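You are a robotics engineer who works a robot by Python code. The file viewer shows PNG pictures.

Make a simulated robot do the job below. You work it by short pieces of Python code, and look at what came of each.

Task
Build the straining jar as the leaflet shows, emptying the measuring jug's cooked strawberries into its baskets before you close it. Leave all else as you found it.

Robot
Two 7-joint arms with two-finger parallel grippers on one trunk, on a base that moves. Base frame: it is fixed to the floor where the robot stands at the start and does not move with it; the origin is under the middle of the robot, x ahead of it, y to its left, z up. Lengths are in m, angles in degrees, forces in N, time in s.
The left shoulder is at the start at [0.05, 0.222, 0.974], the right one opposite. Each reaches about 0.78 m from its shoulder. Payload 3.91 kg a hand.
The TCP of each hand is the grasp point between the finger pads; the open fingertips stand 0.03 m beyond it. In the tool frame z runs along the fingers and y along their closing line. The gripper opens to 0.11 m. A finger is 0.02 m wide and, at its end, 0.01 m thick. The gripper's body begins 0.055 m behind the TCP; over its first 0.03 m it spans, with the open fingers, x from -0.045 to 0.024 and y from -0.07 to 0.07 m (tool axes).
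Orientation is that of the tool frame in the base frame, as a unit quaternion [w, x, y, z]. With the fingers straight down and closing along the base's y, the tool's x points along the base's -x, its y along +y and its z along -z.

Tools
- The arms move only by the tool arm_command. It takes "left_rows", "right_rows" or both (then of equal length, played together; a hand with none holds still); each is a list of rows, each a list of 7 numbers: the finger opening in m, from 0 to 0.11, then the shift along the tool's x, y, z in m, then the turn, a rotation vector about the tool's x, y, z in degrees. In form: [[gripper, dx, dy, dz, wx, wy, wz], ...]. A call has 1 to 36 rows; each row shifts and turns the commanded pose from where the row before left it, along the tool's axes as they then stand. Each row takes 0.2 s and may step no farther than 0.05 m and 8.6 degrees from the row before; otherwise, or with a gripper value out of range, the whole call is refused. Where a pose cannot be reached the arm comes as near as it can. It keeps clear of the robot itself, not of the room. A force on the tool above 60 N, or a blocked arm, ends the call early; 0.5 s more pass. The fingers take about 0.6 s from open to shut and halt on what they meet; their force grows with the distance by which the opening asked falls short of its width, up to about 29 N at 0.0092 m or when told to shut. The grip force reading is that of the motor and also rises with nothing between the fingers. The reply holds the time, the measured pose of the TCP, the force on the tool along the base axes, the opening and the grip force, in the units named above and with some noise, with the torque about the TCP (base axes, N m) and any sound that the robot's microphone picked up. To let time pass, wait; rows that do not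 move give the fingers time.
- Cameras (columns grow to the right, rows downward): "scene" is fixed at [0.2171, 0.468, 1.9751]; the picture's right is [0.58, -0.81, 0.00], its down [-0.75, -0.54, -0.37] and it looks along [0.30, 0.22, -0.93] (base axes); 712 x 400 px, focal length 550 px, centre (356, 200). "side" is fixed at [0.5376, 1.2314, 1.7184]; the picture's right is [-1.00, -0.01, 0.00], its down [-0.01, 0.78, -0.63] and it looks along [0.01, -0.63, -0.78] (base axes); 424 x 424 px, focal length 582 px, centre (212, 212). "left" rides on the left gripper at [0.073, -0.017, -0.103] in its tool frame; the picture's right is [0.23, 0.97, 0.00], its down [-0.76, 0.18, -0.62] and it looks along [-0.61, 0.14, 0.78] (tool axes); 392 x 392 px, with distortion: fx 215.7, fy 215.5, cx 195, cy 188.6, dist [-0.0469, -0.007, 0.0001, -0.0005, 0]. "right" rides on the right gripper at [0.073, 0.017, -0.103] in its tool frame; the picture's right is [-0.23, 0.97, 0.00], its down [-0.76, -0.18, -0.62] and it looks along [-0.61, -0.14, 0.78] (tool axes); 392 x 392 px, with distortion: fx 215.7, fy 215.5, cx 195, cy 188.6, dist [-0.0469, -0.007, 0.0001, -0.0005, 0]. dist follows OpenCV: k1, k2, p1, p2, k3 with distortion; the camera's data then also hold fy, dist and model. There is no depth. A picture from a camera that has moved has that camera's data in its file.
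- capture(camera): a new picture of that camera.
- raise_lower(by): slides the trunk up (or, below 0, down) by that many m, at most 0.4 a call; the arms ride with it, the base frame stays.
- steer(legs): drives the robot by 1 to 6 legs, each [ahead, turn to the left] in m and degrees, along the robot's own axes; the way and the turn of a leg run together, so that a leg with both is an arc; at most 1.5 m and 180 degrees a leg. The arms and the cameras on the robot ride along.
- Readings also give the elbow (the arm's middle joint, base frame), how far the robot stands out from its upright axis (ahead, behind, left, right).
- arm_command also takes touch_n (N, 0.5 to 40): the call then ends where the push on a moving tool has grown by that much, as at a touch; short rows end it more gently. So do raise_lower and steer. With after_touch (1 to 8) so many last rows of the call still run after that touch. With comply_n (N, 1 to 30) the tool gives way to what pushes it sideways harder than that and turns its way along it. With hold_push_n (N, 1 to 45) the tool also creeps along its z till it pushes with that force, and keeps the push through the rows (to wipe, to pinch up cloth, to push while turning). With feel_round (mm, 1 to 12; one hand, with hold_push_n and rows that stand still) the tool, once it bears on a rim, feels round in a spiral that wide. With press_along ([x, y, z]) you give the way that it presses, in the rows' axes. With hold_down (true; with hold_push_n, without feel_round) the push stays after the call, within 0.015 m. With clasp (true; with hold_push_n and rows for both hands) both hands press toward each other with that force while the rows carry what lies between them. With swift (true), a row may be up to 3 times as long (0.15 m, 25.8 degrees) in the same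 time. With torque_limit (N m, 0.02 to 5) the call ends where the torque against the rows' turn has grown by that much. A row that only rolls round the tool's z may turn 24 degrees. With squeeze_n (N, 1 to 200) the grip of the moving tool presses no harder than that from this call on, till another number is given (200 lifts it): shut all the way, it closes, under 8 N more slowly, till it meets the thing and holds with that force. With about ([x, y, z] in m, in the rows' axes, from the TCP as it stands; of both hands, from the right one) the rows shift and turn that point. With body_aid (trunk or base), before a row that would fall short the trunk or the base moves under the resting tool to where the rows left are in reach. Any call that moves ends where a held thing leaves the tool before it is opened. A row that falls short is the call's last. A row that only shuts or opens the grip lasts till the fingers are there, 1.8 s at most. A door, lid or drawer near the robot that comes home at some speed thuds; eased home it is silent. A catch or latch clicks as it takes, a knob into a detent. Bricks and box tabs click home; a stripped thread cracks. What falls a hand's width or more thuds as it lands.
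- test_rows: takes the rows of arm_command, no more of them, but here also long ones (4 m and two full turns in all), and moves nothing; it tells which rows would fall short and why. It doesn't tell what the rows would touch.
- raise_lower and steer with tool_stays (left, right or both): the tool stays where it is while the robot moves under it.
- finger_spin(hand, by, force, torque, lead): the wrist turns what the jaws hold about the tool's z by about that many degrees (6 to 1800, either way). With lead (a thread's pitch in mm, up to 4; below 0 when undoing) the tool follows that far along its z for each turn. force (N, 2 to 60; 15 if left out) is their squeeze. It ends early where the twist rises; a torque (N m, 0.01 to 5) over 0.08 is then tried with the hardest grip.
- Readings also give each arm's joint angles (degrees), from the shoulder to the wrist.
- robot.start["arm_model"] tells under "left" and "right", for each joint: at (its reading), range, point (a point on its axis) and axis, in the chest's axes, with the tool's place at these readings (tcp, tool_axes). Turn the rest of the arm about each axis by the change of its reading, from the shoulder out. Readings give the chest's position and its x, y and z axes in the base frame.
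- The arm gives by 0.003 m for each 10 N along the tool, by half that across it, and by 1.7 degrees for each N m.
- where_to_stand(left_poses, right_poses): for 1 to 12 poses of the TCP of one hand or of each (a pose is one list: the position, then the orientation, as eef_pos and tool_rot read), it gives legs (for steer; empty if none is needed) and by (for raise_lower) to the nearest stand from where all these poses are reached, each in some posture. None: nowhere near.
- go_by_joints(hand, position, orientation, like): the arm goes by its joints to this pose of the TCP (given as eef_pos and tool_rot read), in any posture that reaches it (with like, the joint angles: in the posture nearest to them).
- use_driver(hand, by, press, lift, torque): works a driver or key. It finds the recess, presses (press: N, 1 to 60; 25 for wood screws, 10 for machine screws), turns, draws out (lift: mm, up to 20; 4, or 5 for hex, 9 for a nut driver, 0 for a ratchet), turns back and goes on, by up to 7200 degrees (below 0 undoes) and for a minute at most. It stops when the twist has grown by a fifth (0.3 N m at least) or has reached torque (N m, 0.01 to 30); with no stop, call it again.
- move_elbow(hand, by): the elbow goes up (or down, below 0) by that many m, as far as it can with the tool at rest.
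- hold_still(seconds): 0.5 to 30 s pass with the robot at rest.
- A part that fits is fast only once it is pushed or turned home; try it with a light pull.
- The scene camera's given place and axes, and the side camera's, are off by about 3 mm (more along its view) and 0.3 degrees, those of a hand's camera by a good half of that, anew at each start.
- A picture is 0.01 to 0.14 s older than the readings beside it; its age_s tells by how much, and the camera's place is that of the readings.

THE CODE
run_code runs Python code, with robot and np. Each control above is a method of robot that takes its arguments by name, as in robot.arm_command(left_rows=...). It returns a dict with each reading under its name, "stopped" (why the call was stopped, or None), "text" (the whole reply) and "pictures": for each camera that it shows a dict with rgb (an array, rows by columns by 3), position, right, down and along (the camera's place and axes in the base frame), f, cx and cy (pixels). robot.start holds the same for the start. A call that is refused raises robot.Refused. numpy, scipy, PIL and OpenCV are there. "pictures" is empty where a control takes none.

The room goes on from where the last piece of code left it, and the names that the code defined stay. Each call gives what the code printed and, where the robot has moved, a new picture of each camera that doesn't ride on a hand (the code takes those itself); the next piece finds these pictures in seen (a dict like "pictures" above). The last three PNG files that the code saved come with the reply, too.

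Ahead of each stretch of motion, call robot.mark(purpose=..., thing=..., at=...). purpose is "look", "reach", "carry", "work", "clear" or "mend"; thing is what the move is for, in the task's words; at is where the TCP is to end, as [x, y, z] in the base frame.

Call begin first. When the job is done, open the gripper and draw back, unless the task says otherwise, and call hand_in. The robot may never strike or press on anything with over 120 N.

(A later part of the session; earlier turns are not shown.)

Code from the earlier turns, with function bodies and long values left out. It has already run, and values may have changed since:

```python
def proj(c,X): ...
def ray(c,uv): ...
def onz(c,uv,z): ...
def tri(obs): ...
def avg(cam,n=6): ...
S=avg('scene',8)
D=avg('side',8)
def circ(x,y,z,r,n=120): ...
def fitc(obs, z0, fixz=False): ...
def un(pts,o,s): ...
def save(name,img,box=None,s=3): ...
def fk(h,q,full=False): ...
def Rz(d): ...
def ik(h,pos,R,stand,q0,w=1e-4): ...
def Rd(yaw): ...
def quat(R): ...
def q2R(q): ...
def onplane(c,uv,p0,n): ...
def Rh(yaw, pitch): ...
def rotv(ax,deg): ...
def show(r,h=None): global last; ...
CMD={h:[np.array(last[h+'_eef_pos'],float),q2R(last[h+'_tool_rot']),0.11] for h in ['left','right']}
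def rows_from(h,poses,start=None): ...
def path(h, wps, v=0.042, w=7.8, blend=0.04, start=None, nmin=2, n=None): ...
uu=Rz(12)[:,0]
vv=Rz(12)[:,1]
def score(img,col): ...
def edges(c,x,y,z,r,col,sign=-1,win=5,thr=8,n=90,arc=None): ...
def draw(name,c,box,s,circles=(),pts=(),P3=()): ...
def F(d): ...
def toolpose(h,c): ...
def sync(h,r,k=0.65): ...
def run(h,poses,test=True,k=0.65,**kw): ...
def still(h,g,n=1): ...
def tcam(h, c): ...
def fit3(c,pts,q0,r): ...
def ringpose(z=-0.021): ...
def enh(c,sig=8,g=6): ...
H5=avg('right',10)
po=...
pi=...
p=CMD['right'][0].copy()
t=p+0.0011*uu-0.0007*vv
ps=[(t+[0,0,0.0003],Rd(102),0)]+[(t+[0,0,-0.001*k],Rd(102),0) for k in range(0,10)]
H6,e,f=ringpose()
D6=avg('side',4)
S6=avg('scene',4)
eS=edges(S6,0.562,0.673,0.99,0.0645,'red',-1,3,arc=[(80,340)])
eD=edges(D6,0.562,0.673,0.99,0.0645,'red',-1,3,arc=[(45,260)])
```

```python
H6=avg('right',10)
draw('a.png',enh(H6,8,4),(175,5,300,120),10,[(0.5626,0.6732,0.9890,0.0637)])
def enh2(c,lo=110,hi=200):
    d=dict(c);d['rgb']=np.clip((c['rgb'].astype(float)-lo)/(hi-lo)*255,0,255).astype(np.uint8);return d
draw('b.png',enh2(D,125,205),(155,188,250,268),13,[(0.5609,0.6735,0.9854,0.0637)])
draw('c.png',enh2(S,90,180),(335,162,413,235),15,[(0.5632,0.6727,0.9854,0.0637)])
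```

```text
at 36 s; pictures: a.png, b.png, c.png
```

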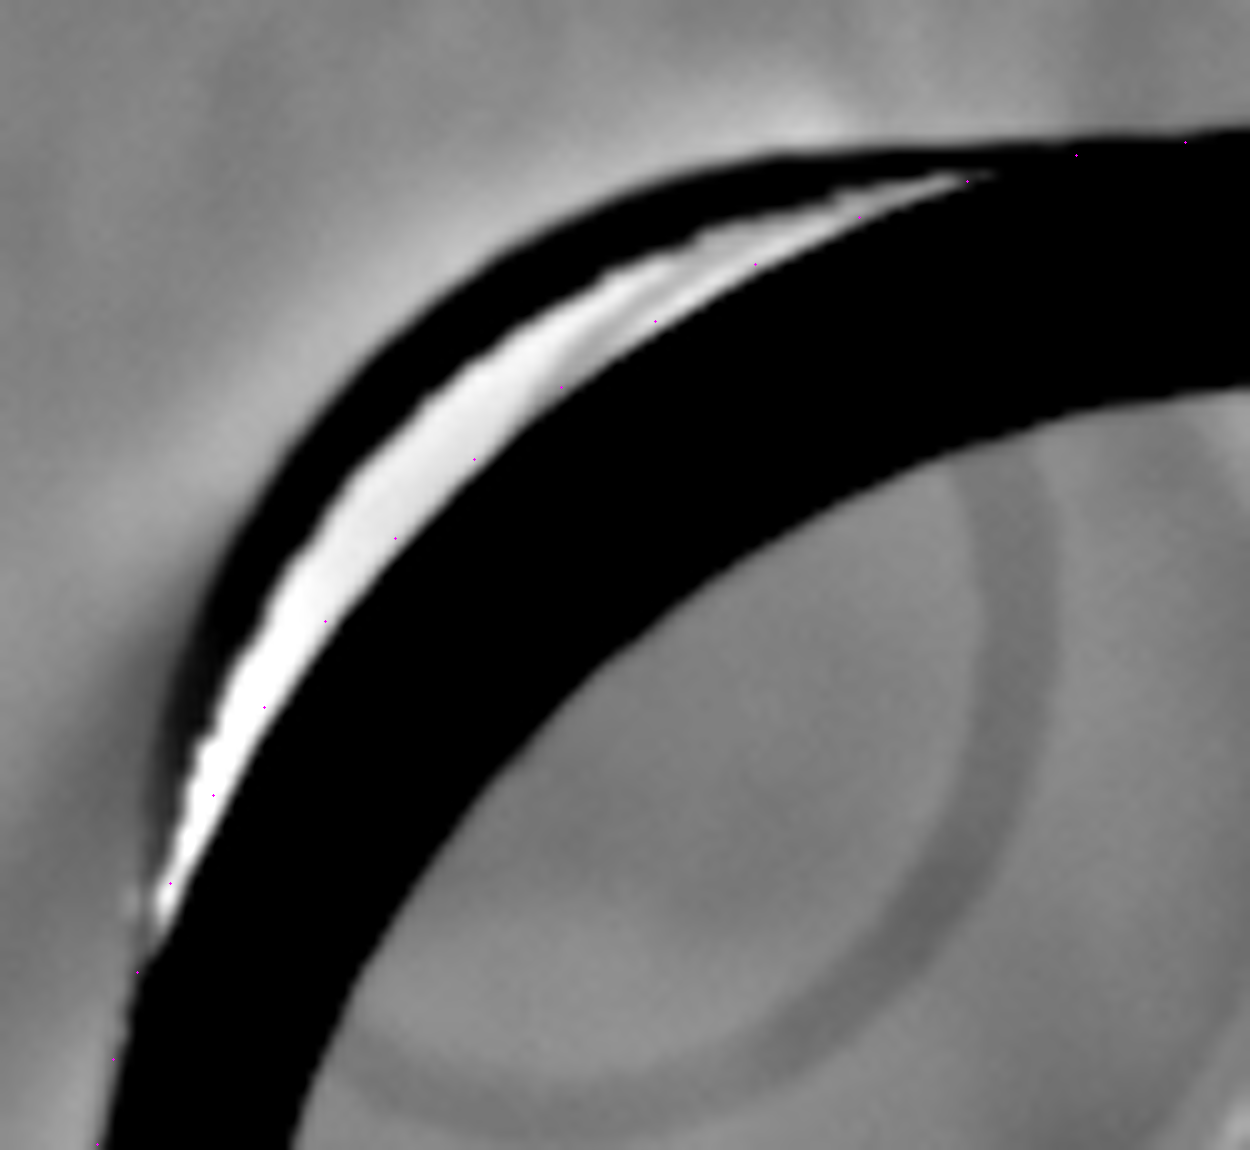

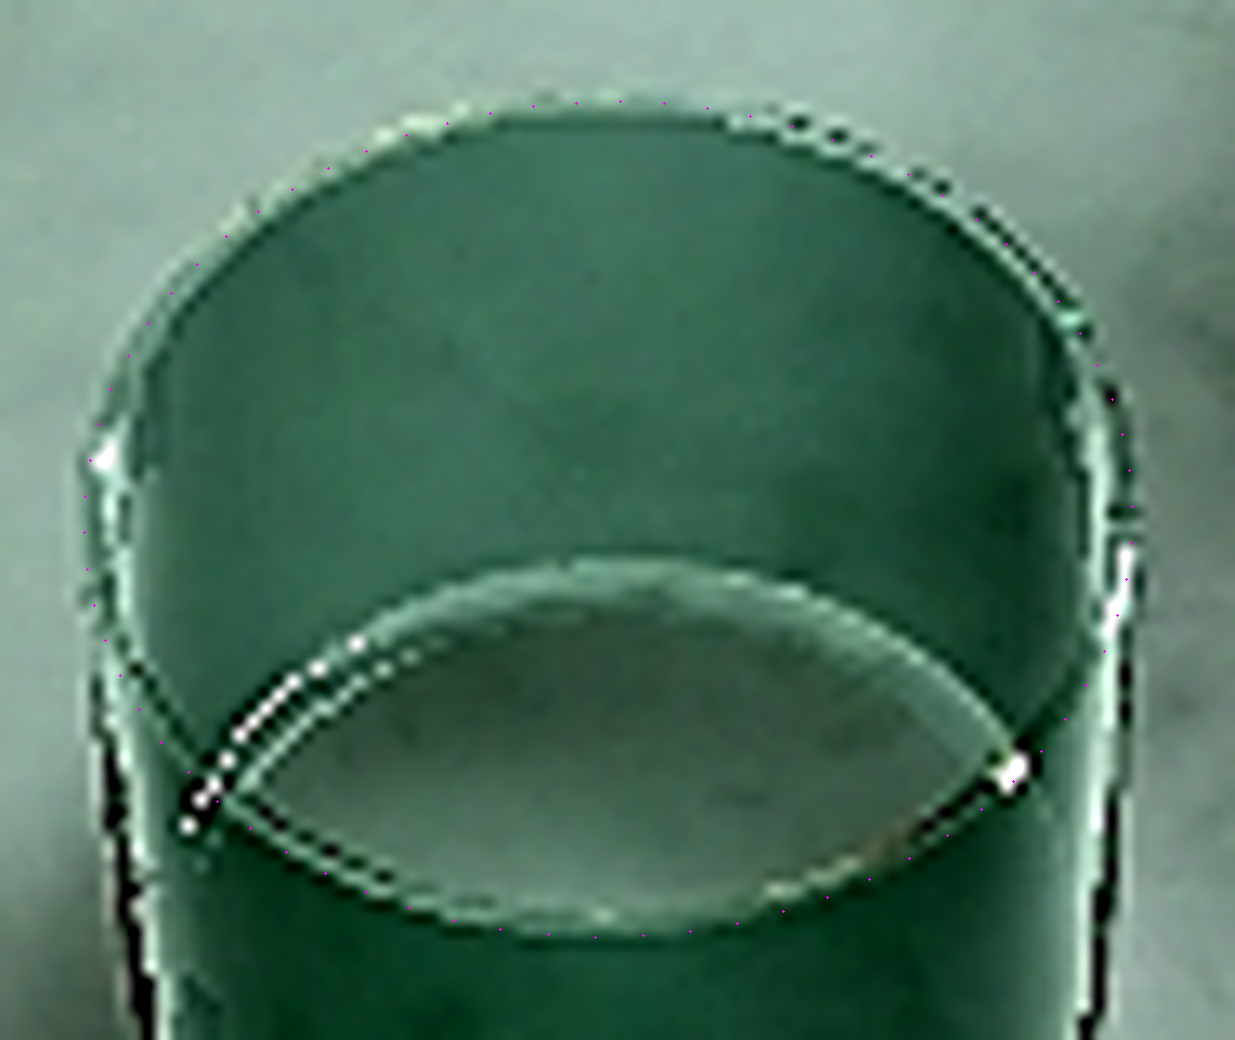

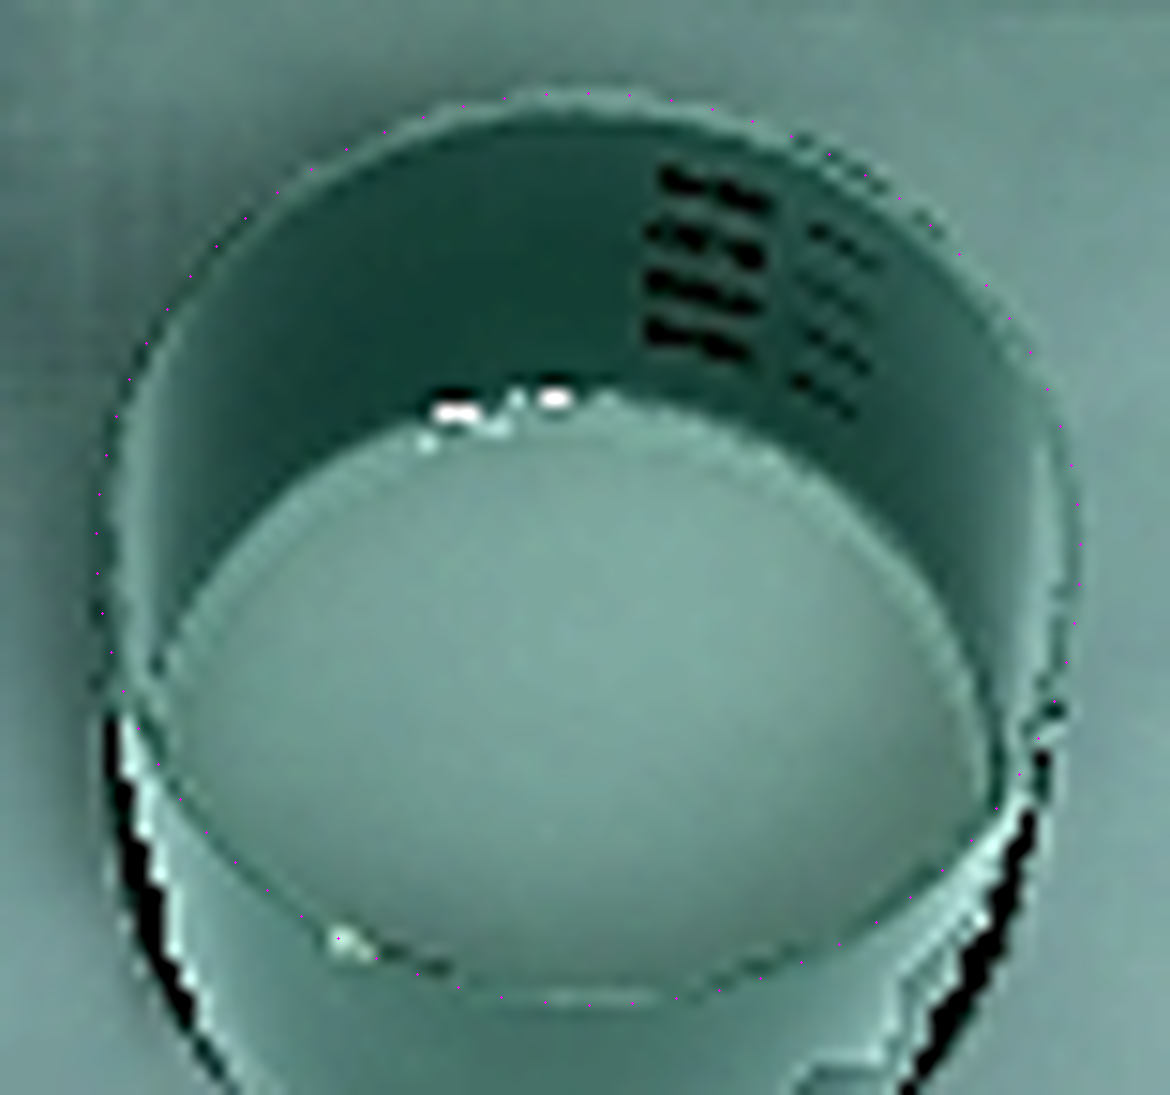

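```python
p=CMD['right'][0].copy()
t=p+[-0.0013,0.0007,0]
r=run('right',[(t,Rd(102),0)])
def stereo(x,y,z,r,col,aS=None,aD=None,n=3,win=3):
    global Sx,Dx
    Dx=avg('side',n);Sx=avg('scene',n)
    eS=edges(Sx,x,y,z,r,col,-1,win,arc=aS);eD=edges(Dx,x,y,z,r,col,-1,win,arc=aD)
    return F(fitc([(Sx,eS),(Dx,eD)],z))
s=stereo(0.562,0.673,0.992,0.0645,'red',[(80,340)],[(45,260)]);print(s)
if np.hypot(s['x']-0.5619,s['y']-0.6732)<0.0012:
    robot.mark(purpose='clear',thing='red ring',at=list(t))
    r=run('right',still('right',0.026))
    print(stereo(0.562,0.673,0.989,0.0645,'red',[(80,340)],[(45,260)]))
H6,e,f=ringpose(-0.026); print(f)
save('a.png',H6['rgb'],(100,0,392,240),4)
save('b.png',Dx['rgb'],(140,160,260,300),8)
```

```text
t 36.3 stop None {'eef_pos': [0.6181, 0.6862, 1.0193], 'tool_rot': [-0.004, 0.777, -0.63, -0.003], 'ft_force': [0.5, 0.1, -0.9], 'torque': [0.0, -0.01, 0.0], 'gripper_width': 0.0105, 'grasp_force': 13.4, 'joint angles': [97.5, 5.9, -97.6, 52.6, 100.1, -88.7, -21.6], 'elbow': [0.5493, 0.4044, 1.2059]}
    right joints allow a turn about the tool's z of [190.0, -150.0]
   aim [0.6176 0.6869 1.0199] meas [0.6184 0.6861 1.0203] rot err [ 0.53 -0.02 -0.07] rows 1
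{'x': 0.5632, 'y': 0.6727, 'z': 0.9941, 'r': 0.0648, 'rms': 0.0006}
(array([-0.0019,  0.0578, -0.0206]), array([-0.4671, -0.8325]), np.float64(5.9437432944120516e-05))
at 36 s; pictures: scene, side, a.png, b.png
```

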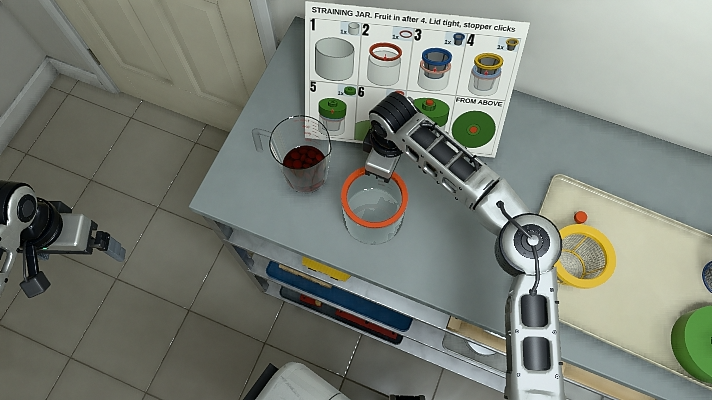

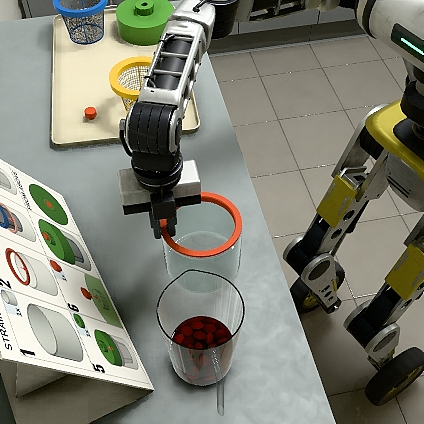

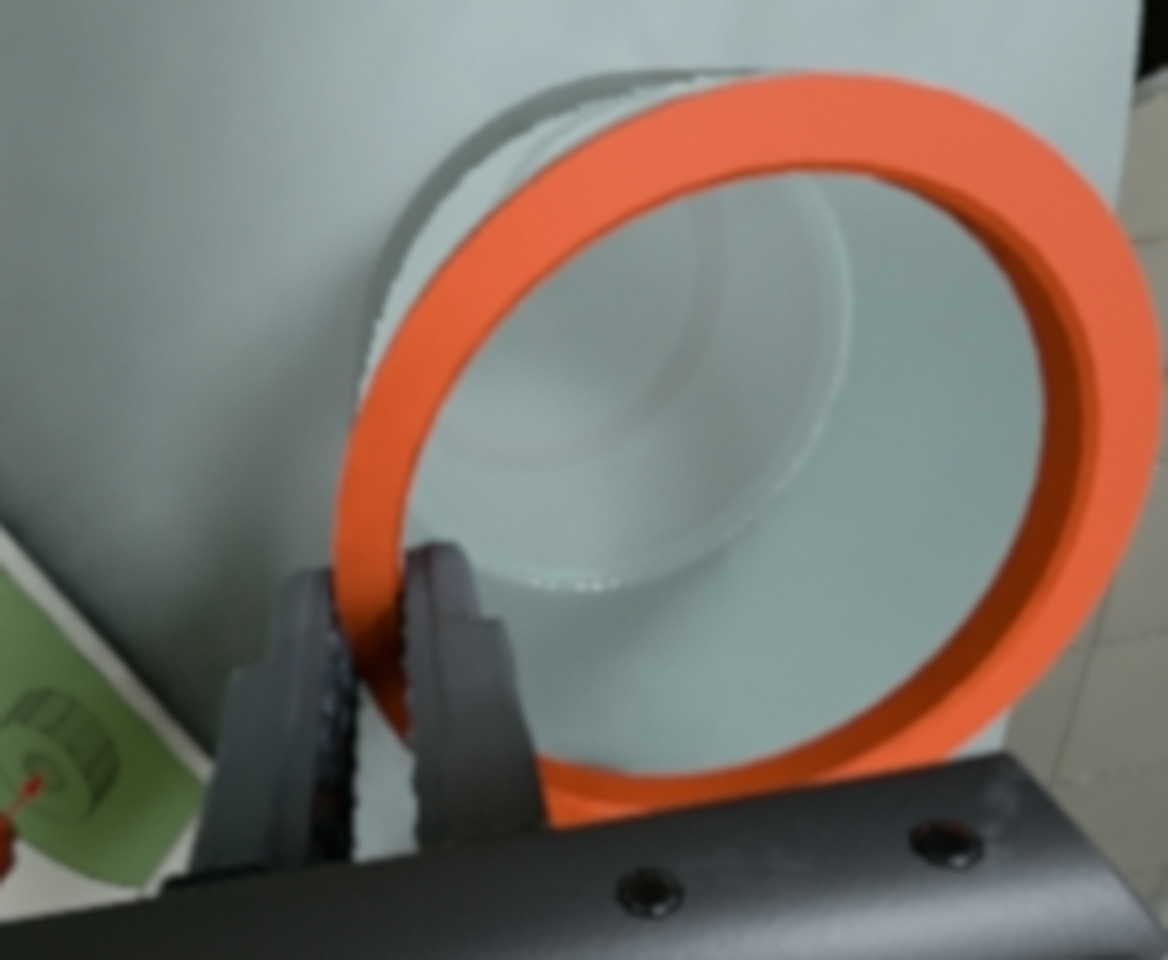

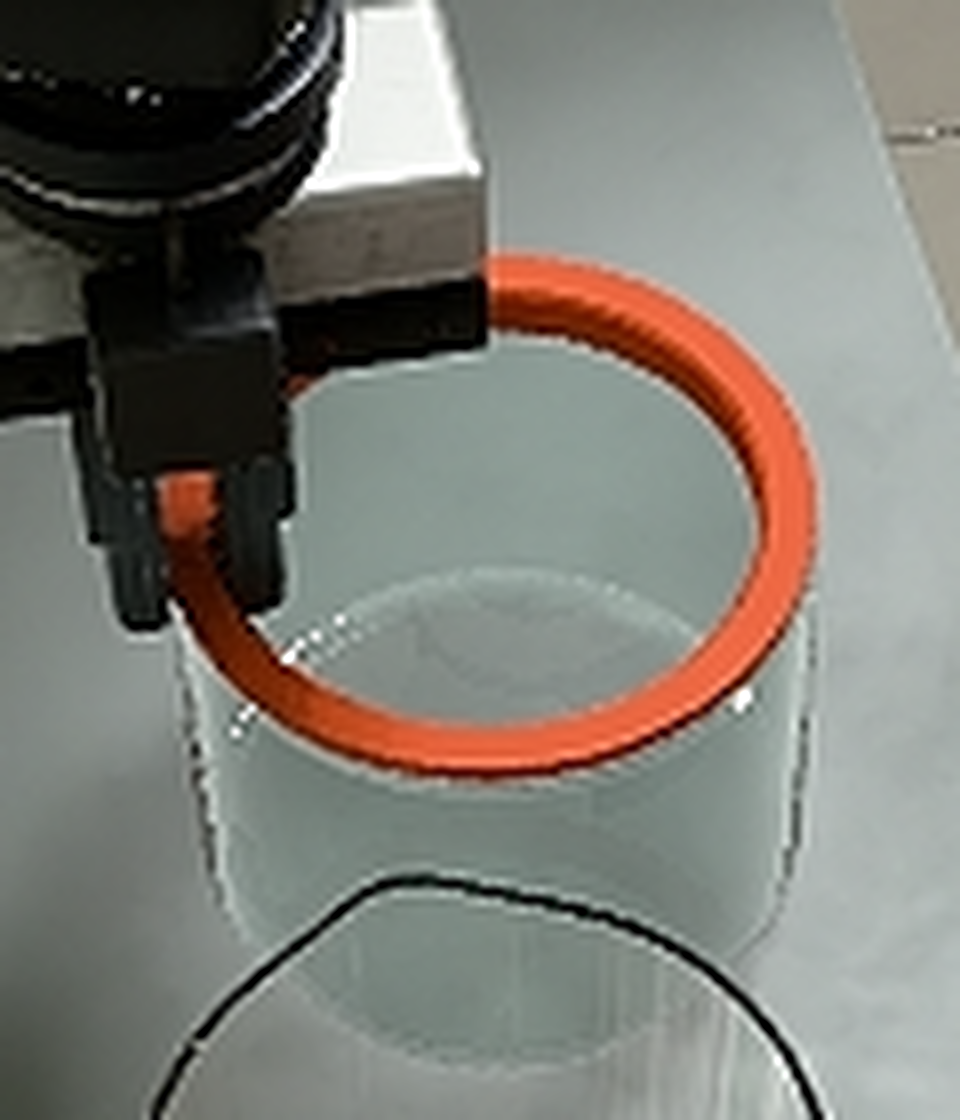

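```python
p,R,_=CMD['right']
t=p+[-0.0013,0.0005,0]
robot.mark(purpose='clear',thing='red ring',at=list(t))
r=run('right',[(t,R,0),(t,R,0),(t,R,0.026)])
print(stereo(0.562,0.673,0.989,0.0645,'red',[(80,340)],[(45,260)]))
H6,e,f=ringpose(-0.026); print(f)
save('a.png',H6['rgb'],(100,0,392,240),4)
save('b.png',Dx['rgb'],(140,160,260,300),8)
```

```text
t 37.2 stop None {'eef_pos': [0.6156, 0.6871, 1.0197], 'tool_rot': [-0.004, 0.777, -0.63, -0.003], 'ft_force': [-0.1, 0.7, 0.2], 'mean force': [0.08, -0.35, 0.01], 'torque': [-0.01, 0.0, -0.02], 'gripper_width': 0.0257, 'grasp_force': 0.0, 'joint angles': [97.5, 5.9, -97.6, 53.1, 100.1, -88.6, -21.1], 'elbow': [0.5474, 0.4036, 1.2086]}
    left_mean force [-0.28, 0.03, -0.22]
    right_mean force [0.08, -0.35, 0.01]
    right joints allow a turn about the tool's z of [190.0, -150.0]
   aim [0.6168 0.6869 1.0201] meas [0.6167 0.6871 1.0195] rot err [ 0.21 -0.03 -0.02] rows 3
{'x': 0.5617, 'y': 0.6729, 'z': 0.9912, 'r': 0.0643, 'rms': 0.0007}
(array([-0.003 ,  0.0566, -0.0233]), array([-2.5369, -0.7929]), np.float64(4.3924312840434854e-05))
at 37 s; pictures: scene, side, a.png, b.png
```

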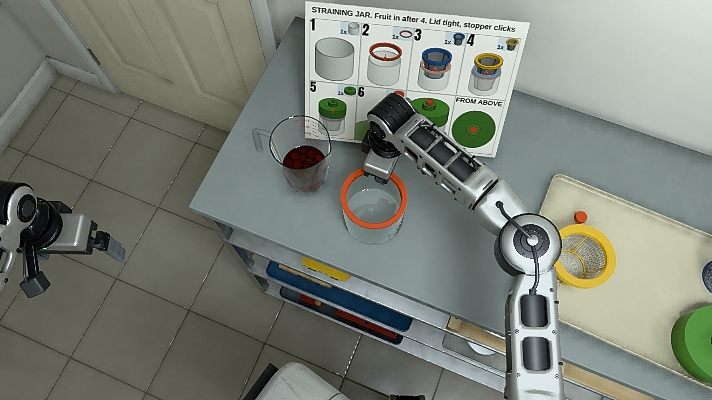

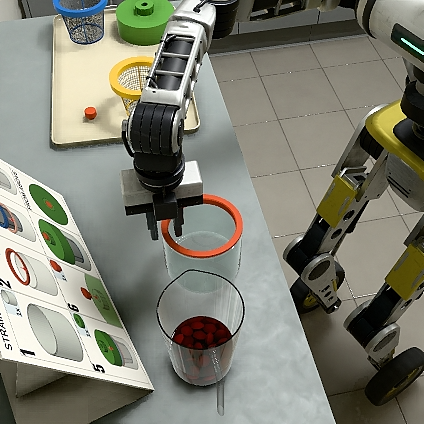

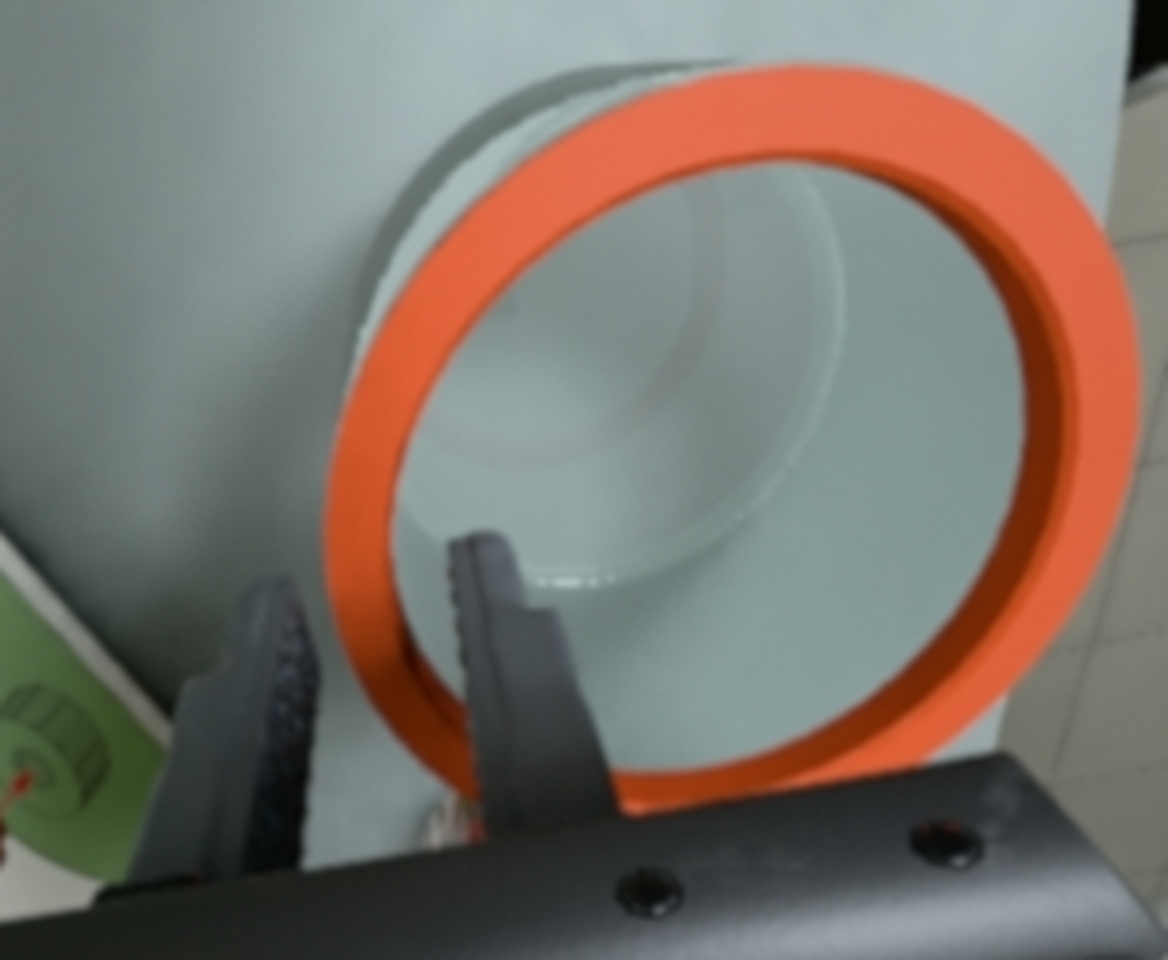

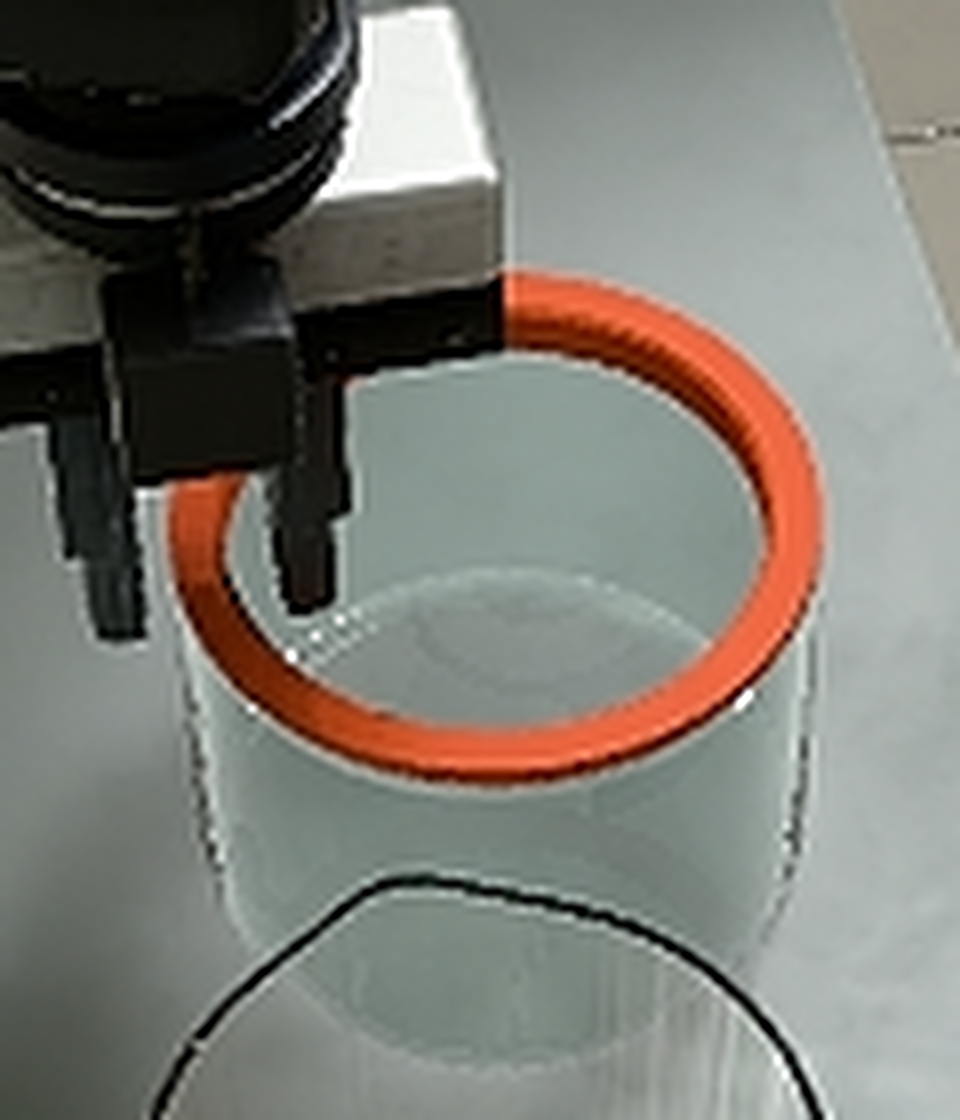

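```python
JAR=np.array([0.5618,0.6735,0.889])
p,R,_=CMD['right']
t=JAR+0.06*Rz(95)[:,0]; 
robot.mark(purpose='work',thing='red ring',at=[t[0],t[1],1.022])
r=run('right',path('right',[((p[0],p[1],1.045),Rd(102),0.026),((t[0],t[1],1.04),Rd(102),0.0),((t[0],t[1],1.033),Rd(102),0.0)],v=0.02,blend=0.012))
t2=t-0.003*Rz(95)[:,0]
r=run('right',path('right',[((t2[0],t2[1],1.017),Rd(102),0.0)],v=0.0016),touch_n=7)
print(stereo(0.562,0.673,0.989,0.0645,'red',[(150,400)],[(0,360)]))
H6=avg('right',3); e=edges(H6,0.5618,0.6735,0.992,0.0637,'red',-1,7,arc=[(160,390)]); print(fit3(H6,e,[0.5618,0.6735,0.992],0.0637))
draw('a.png',H6,(60,0,352,240),4,[],e)
save('b.png',Dx['rgb'],(140,160,260,300),8)
```

```text
t 39.2 stop None {'eef_pos': [0.5582, 0.7325, 1.0327], 'tool_rot': [0.001, 0.777, -0.63, 0.001], 'ft_force': [-0.5, -0.8, 1.2], 'torque': [-0.02, -0.01, -0.01], 'gripper_width': 0.0, 'grasp_force': 22.6, 'joint angles': [97.9, -4.6, -94.8, 47.4, 99.4, -91.5, -15.9], 'elbow': [0.5167, 0.4492, 1.2134]}
    right joints allow a turn about the tool's z of [190.0, -150.0]
   aim [0.5566 0.7333 1.033 ] meas [0.5576 0.7331 1.0335] rot err [-0.18  0.02 -0.11] rows 8
t 41.8 stop stopped in row 10 (right hand): the force on the tool changed by as much as was asked; the commanded pose now lies on the row's line, as far along as the tool got {'eef_pos': [0.5567, 0.7313, 1.0255], 'tool_rot': [-0.001, 0.776, -0.63, -0.001], 'ft_force': [-1.0, -0.5, 1.1], 'torque': [0.03, -0.03, -0.04], 'gripper_width': 0.0, 'grasp_force': 22.6, 'joint angles': [98.0, -4.1, -96.7, 48.8, 100.8, -89.7, -15.4], 'elbow': [0.5179, 0.4457, 1.2121]}
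    right joints allow a turn about the tool's z of [190.0, -150.0]
    stopped in row 10 (right hand) the force on the tool changed by as much as was asked; the commanded pose now lies on the row's line, as far along as the tool got
   aim [0.5568 0.7303 1.017 ] meas [0.5569 0.7319 1.026 ] rot err [ 0.14  0.02 -0.13] rows 13
{'x': 0.5616, 'y': 0.673, 'z': 0.986, 'r': 0.0639, 'rms': 0.001}
(array([0.561 , 0.6741, 0.9933]), array([-0.5206,  0.1183]), np.float64(3.1311329288033485e-05))
at 42 s; pictures: scene, side, a.png, b.png
```

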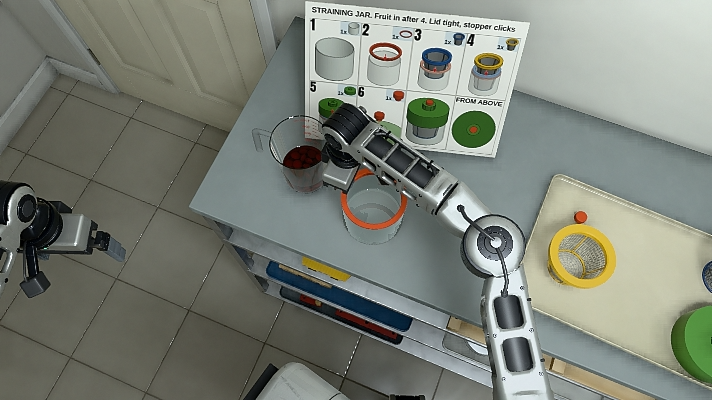

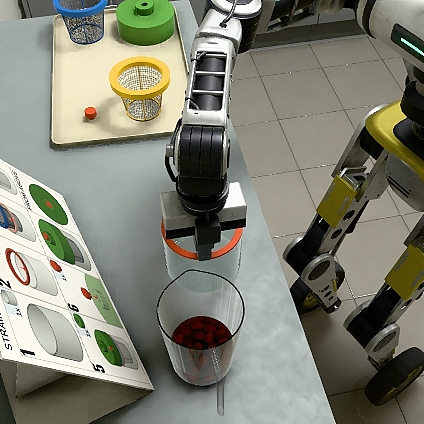

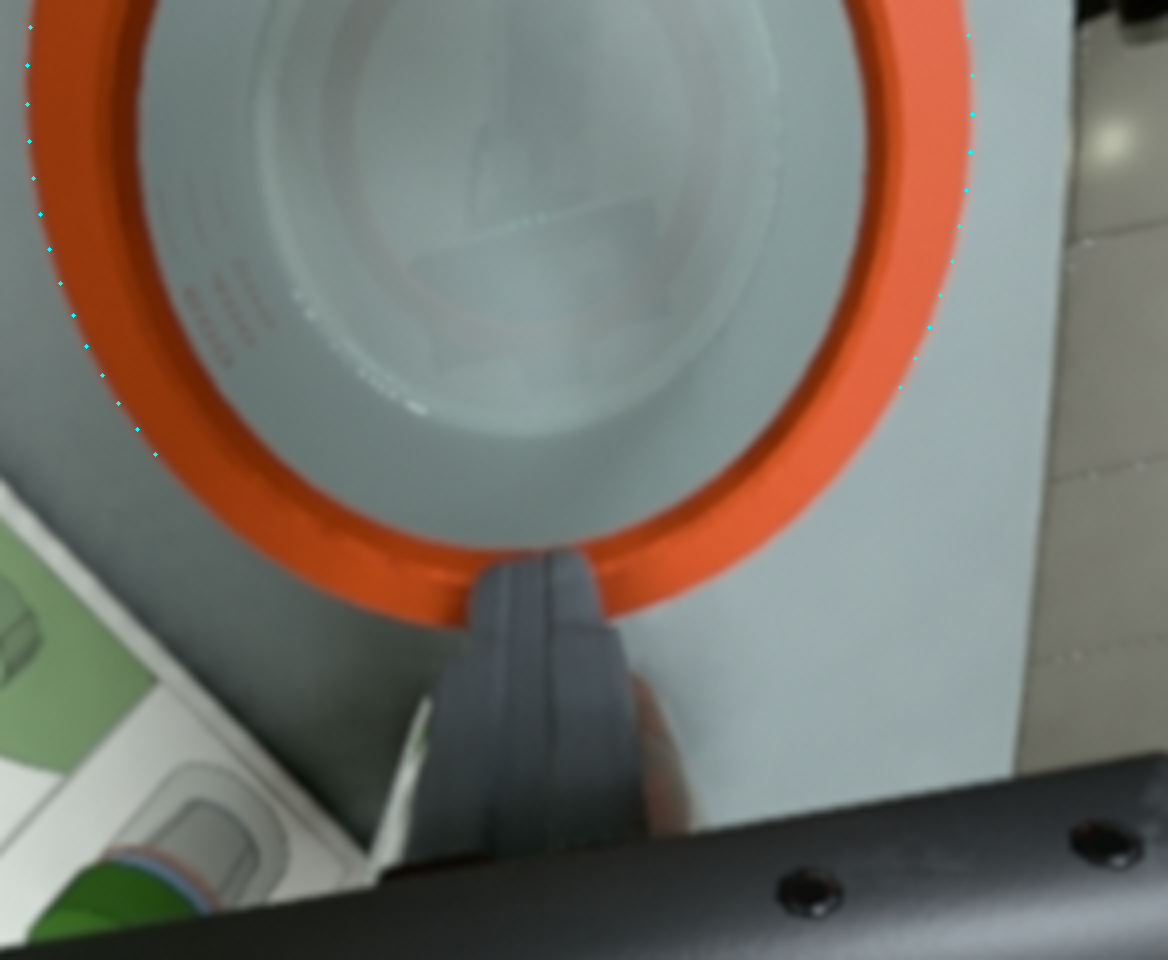

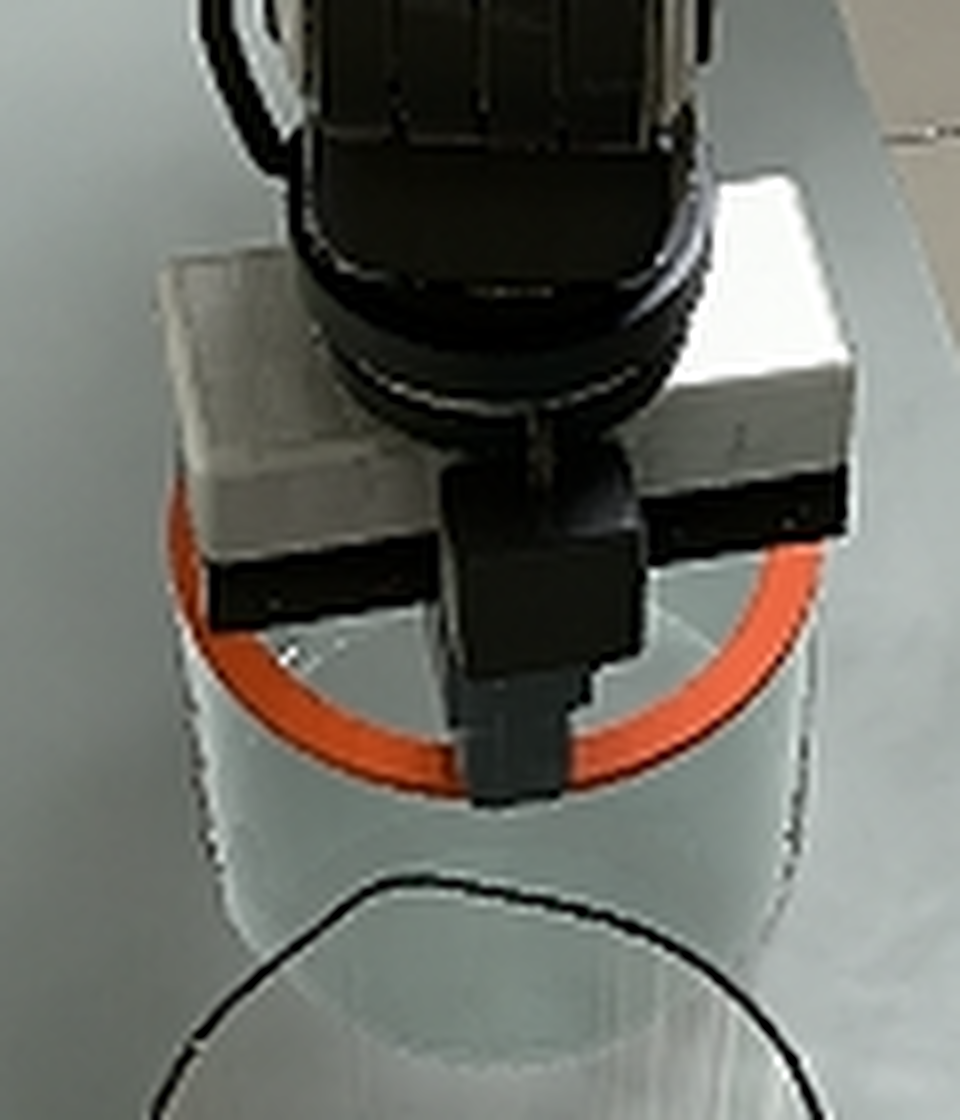

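```python
BLUE=np.array([0.854,0.019,0.989]); yb=75
gp=BLUE+0.056*Rd(yb)[:,1]
p,R,_=CMD['right']
robot.mark(purpose='reach',thing='blue basket',at=[gp[0],gp[1],1.01])
r=run('right',path('right',[((p[0]+0.005,p[1]-0.01,1.085),Rd(102),0.01),((gp[0],gp[1],1.07),Rd(yb),0.04)],blend=0.04))
print('ring',stereo(0.562,0.673,0.988,0.0645,'red'))
for c in (Sx,Dx): print(fit3(c,edges(c,0.562,0.673,0.988,0.0645,'red',-1,3),[0.562,0.673,0.988],0.0647))
H7=avg('right',3); e7=edges(H7,*BLUE,0.0625,'blue',-1,8)
for z in [0.985,0.99]: print(F(fitc([(H7,e7)],z,True)))
draw('a.png',H7,(0,0,300,240),4,[],e7)
save('b.png',Dx['rgb'],(140,160,260,300),8)
```

```text
t 46.5 stop None {'eef_pos': [0.801, 0.0352, 1.0719], 'tool_rot': [-0.002, -0.609, 0.793, -0.001], 'ft_force': [0.2, 0.8, 0.2], 'torque': [0.0, 0.01, -0.01], 'gripper_width': 0.0406, 'grasp_force': 0.0, 'joint angles': [111.8, 79.5, -97.3, 48.0, 83.1, -103.3, -73.5], 'elbow': [0.52, 0.047, 1.1983]}
    right joints allow a turn about the tool's z of [240.0, -100.0]
   aim [0.7999 0.0335 1.07  ] meas [0.8003 0.0354 1.0727] rot err [-0.25  0.11  0.1 ] rows 21
ring {'x': 0.5614, 'y': 0.673, 'z': 0.9885, 'r': 0.0646, 'rms': 0.0008}
(array([0.565 , 0.6742, 0.981 ]), array([-0.9183, -0.6835]), np.float64(7.135640709759333e-05))
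(array([0.5606, 0.6705, 0.9848]), array([0.047 , 0.8822]), np.float64(9.14041271157448e-05))
{'x': 0.8548, 'y': 0.0243, 'z': 0.985, 'r': 0.0626, 'rms': 0.0005}
{'x': 0.8524, 'y': 0.0229, 'z': 0.99, 'r': 0.061, 'rms': 0.0005}
at 47 s; pictures: scene, side, a.png, b.png
```

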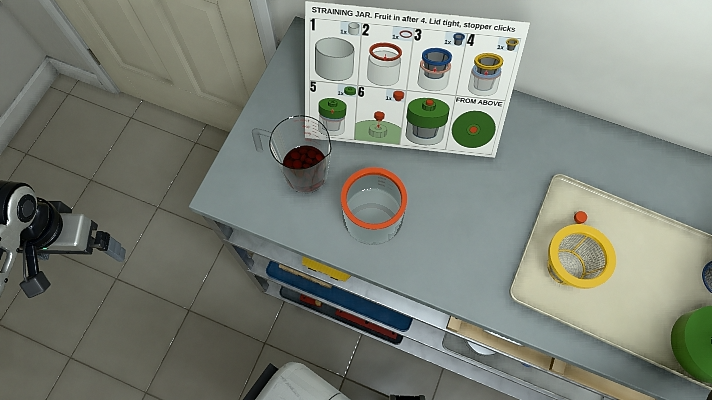

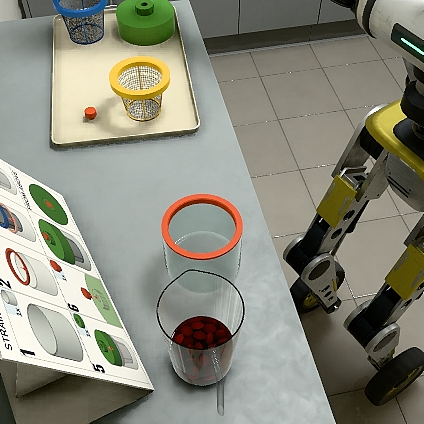

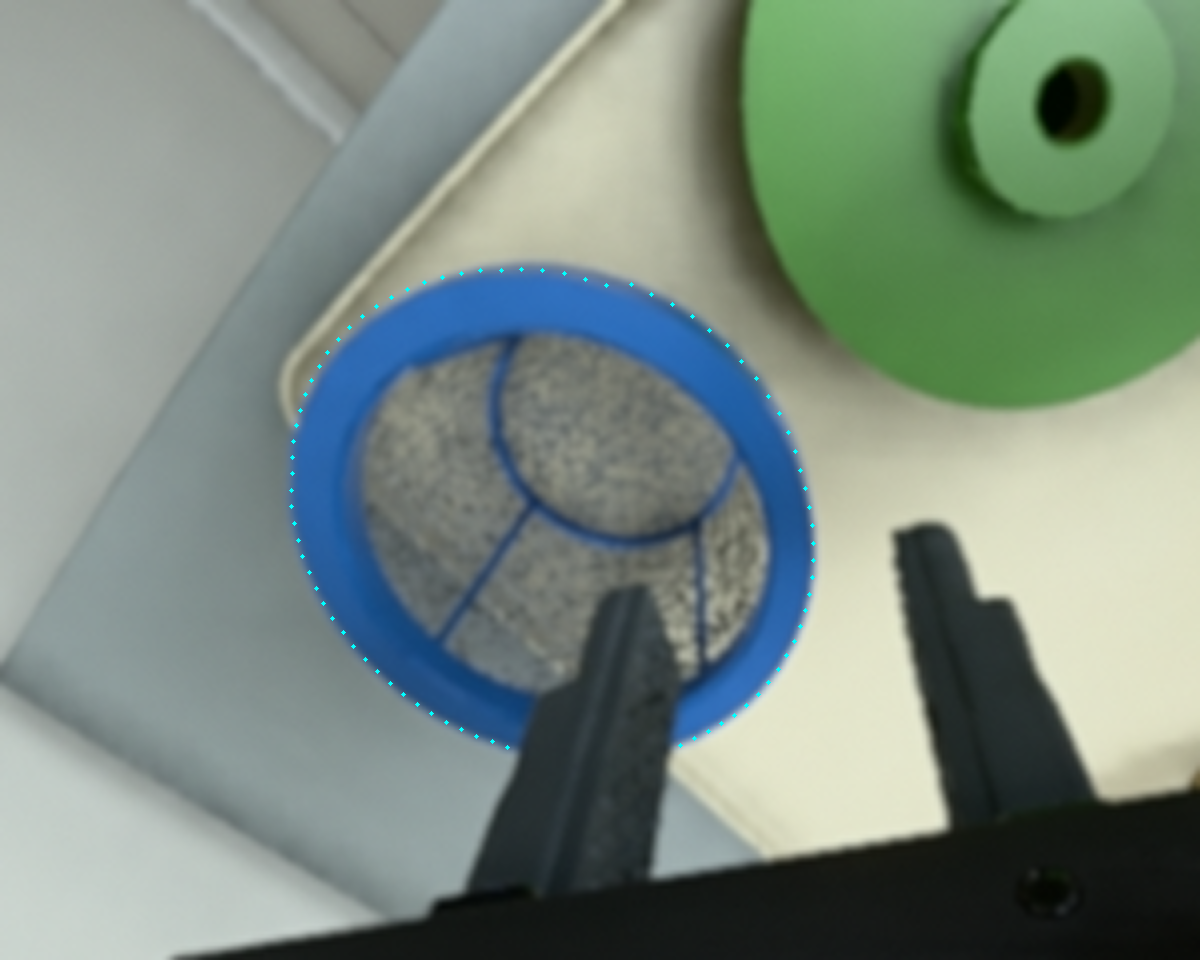

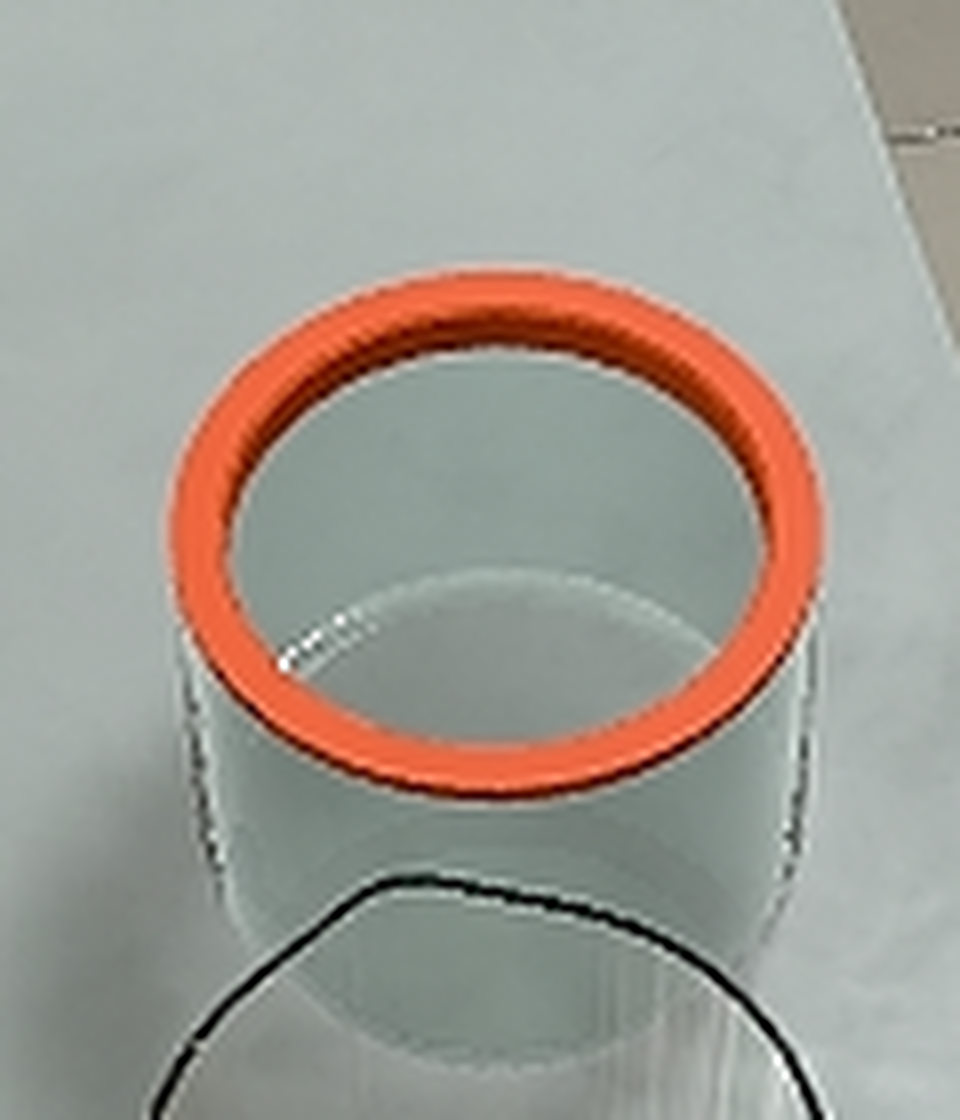

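```python
ei=edges(H7,0.8536,0.0236,0.9875,0.048,'blue',1,5,arc=[(160,260)])
print('inner r',np.mean([np.hypot(*(onz(H7,q,0.9865)[:2]-[0.8536,0.0236])) for q in ei]))
# lid seen on the way
hole=(1073/4,101/4); print('knob',tri([(H7,hole),(D,(45+893/9,40/9))]))
el=edges(H7,0.712,0.0,0.94,0.069,'green',-1,9,arc=[(20,140)],thr=3)
for z in [0.938,0.942]: print('lid',F(fitc([(H7,el)],z,True)))
kn=un([(968,110),(990,185),(1060,218),(1130,190),(1175,100),(1168,35),(990,30)],(0,0),4); print('knob r',F(fitc([(H7,kn)],0.958,True)))
hl=un([(1035,105),(1065,144),(1111,95),(1080,58),(1045,72),(1100,128)],(0,0),4); print('hole r',F(fitc([(H7,hl)],0.958,True)))
BLUE=np.array([0.8536,0.0236,0.9875]); gp=BLUE+0.0545*Rd(yb)[:,1]
r=run('right',path('right',[((gp[0],gp[1],1.0088),Rd(yb),0.034)],v=0.02))
def heldpose(col,y0,z0,r0,arc,win=8):
    H=avg('right',3);T=tcam('right',H); e=edges(T,0,y0,z0,r0,col,-1,win,arc=arc)
    return H,e,fit3(T,e,[0,y0,z0],r0)
H,e,f=heldpose('blue',-0.0545,-0.0215,0.0618,[(200,330),(50,80)]);print(f)
draw('a.png',tcam('right',H),(0,0,300,260),4,[(0,-0.0545,-0.0215,0.0618)],e)
```

```text
inner r 0.049533615991366
knob (array([ 0.7116, -0.0014,  0.9568]), [array([-0.86,  0.75]), array([ 0.34, -0.08])])
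lid {'x': 0.7108, 'y': -0.0017, 'z': 0.938, 'r': 0.0695, 'rms': 0.0001}
lid {'x': 0.7117, 'y': -0.0021, 'z': 0.942, 'r': 0.0683, 'rms': 0.0001}
knob r {'x': 0.7114, 'y': -0.0016, 'z': 0.958, 'r': 0.0218, 'rms': 0.0002}
hole r {'x': 0.7112, 'y': -0.0017, 'z': 0.958, 'r': 0.0079, 'rms': 0.0002}
t 48.1 stop None {'eef_pos': [0.8006, 0.0369, 1.0087], 'tool_rot': [0.001, -0.61, 0.793, -0.002], 'ft_force': [-0.1, -0.5, 0.1], 'torque': [0.0, 0.0, -0.01], 'gripper_width': 0.0333, 'grasp_force': 0.0, 'joint angles': [101.9, 82.3, -99.0, 52.1, 89.4, -93.0, -71.3], 'elbow': [0.5129, 0.0358, 1.1814]}
    right joints allow a turn about the tool's z of [240.0, -100.0]
   aim [0.801  0.0377 1.0088] meas [0.8009 0.0369 1.0087] rot err [-0.21 -0.15  0.09] rows 5
(array([ 0.0014, -0.0564, -0.0227]), array([ 0.1744, -0.6813]), np.float64(5.218105719044519e-05))
at 48 s; pictures: scene, side, a.png
```

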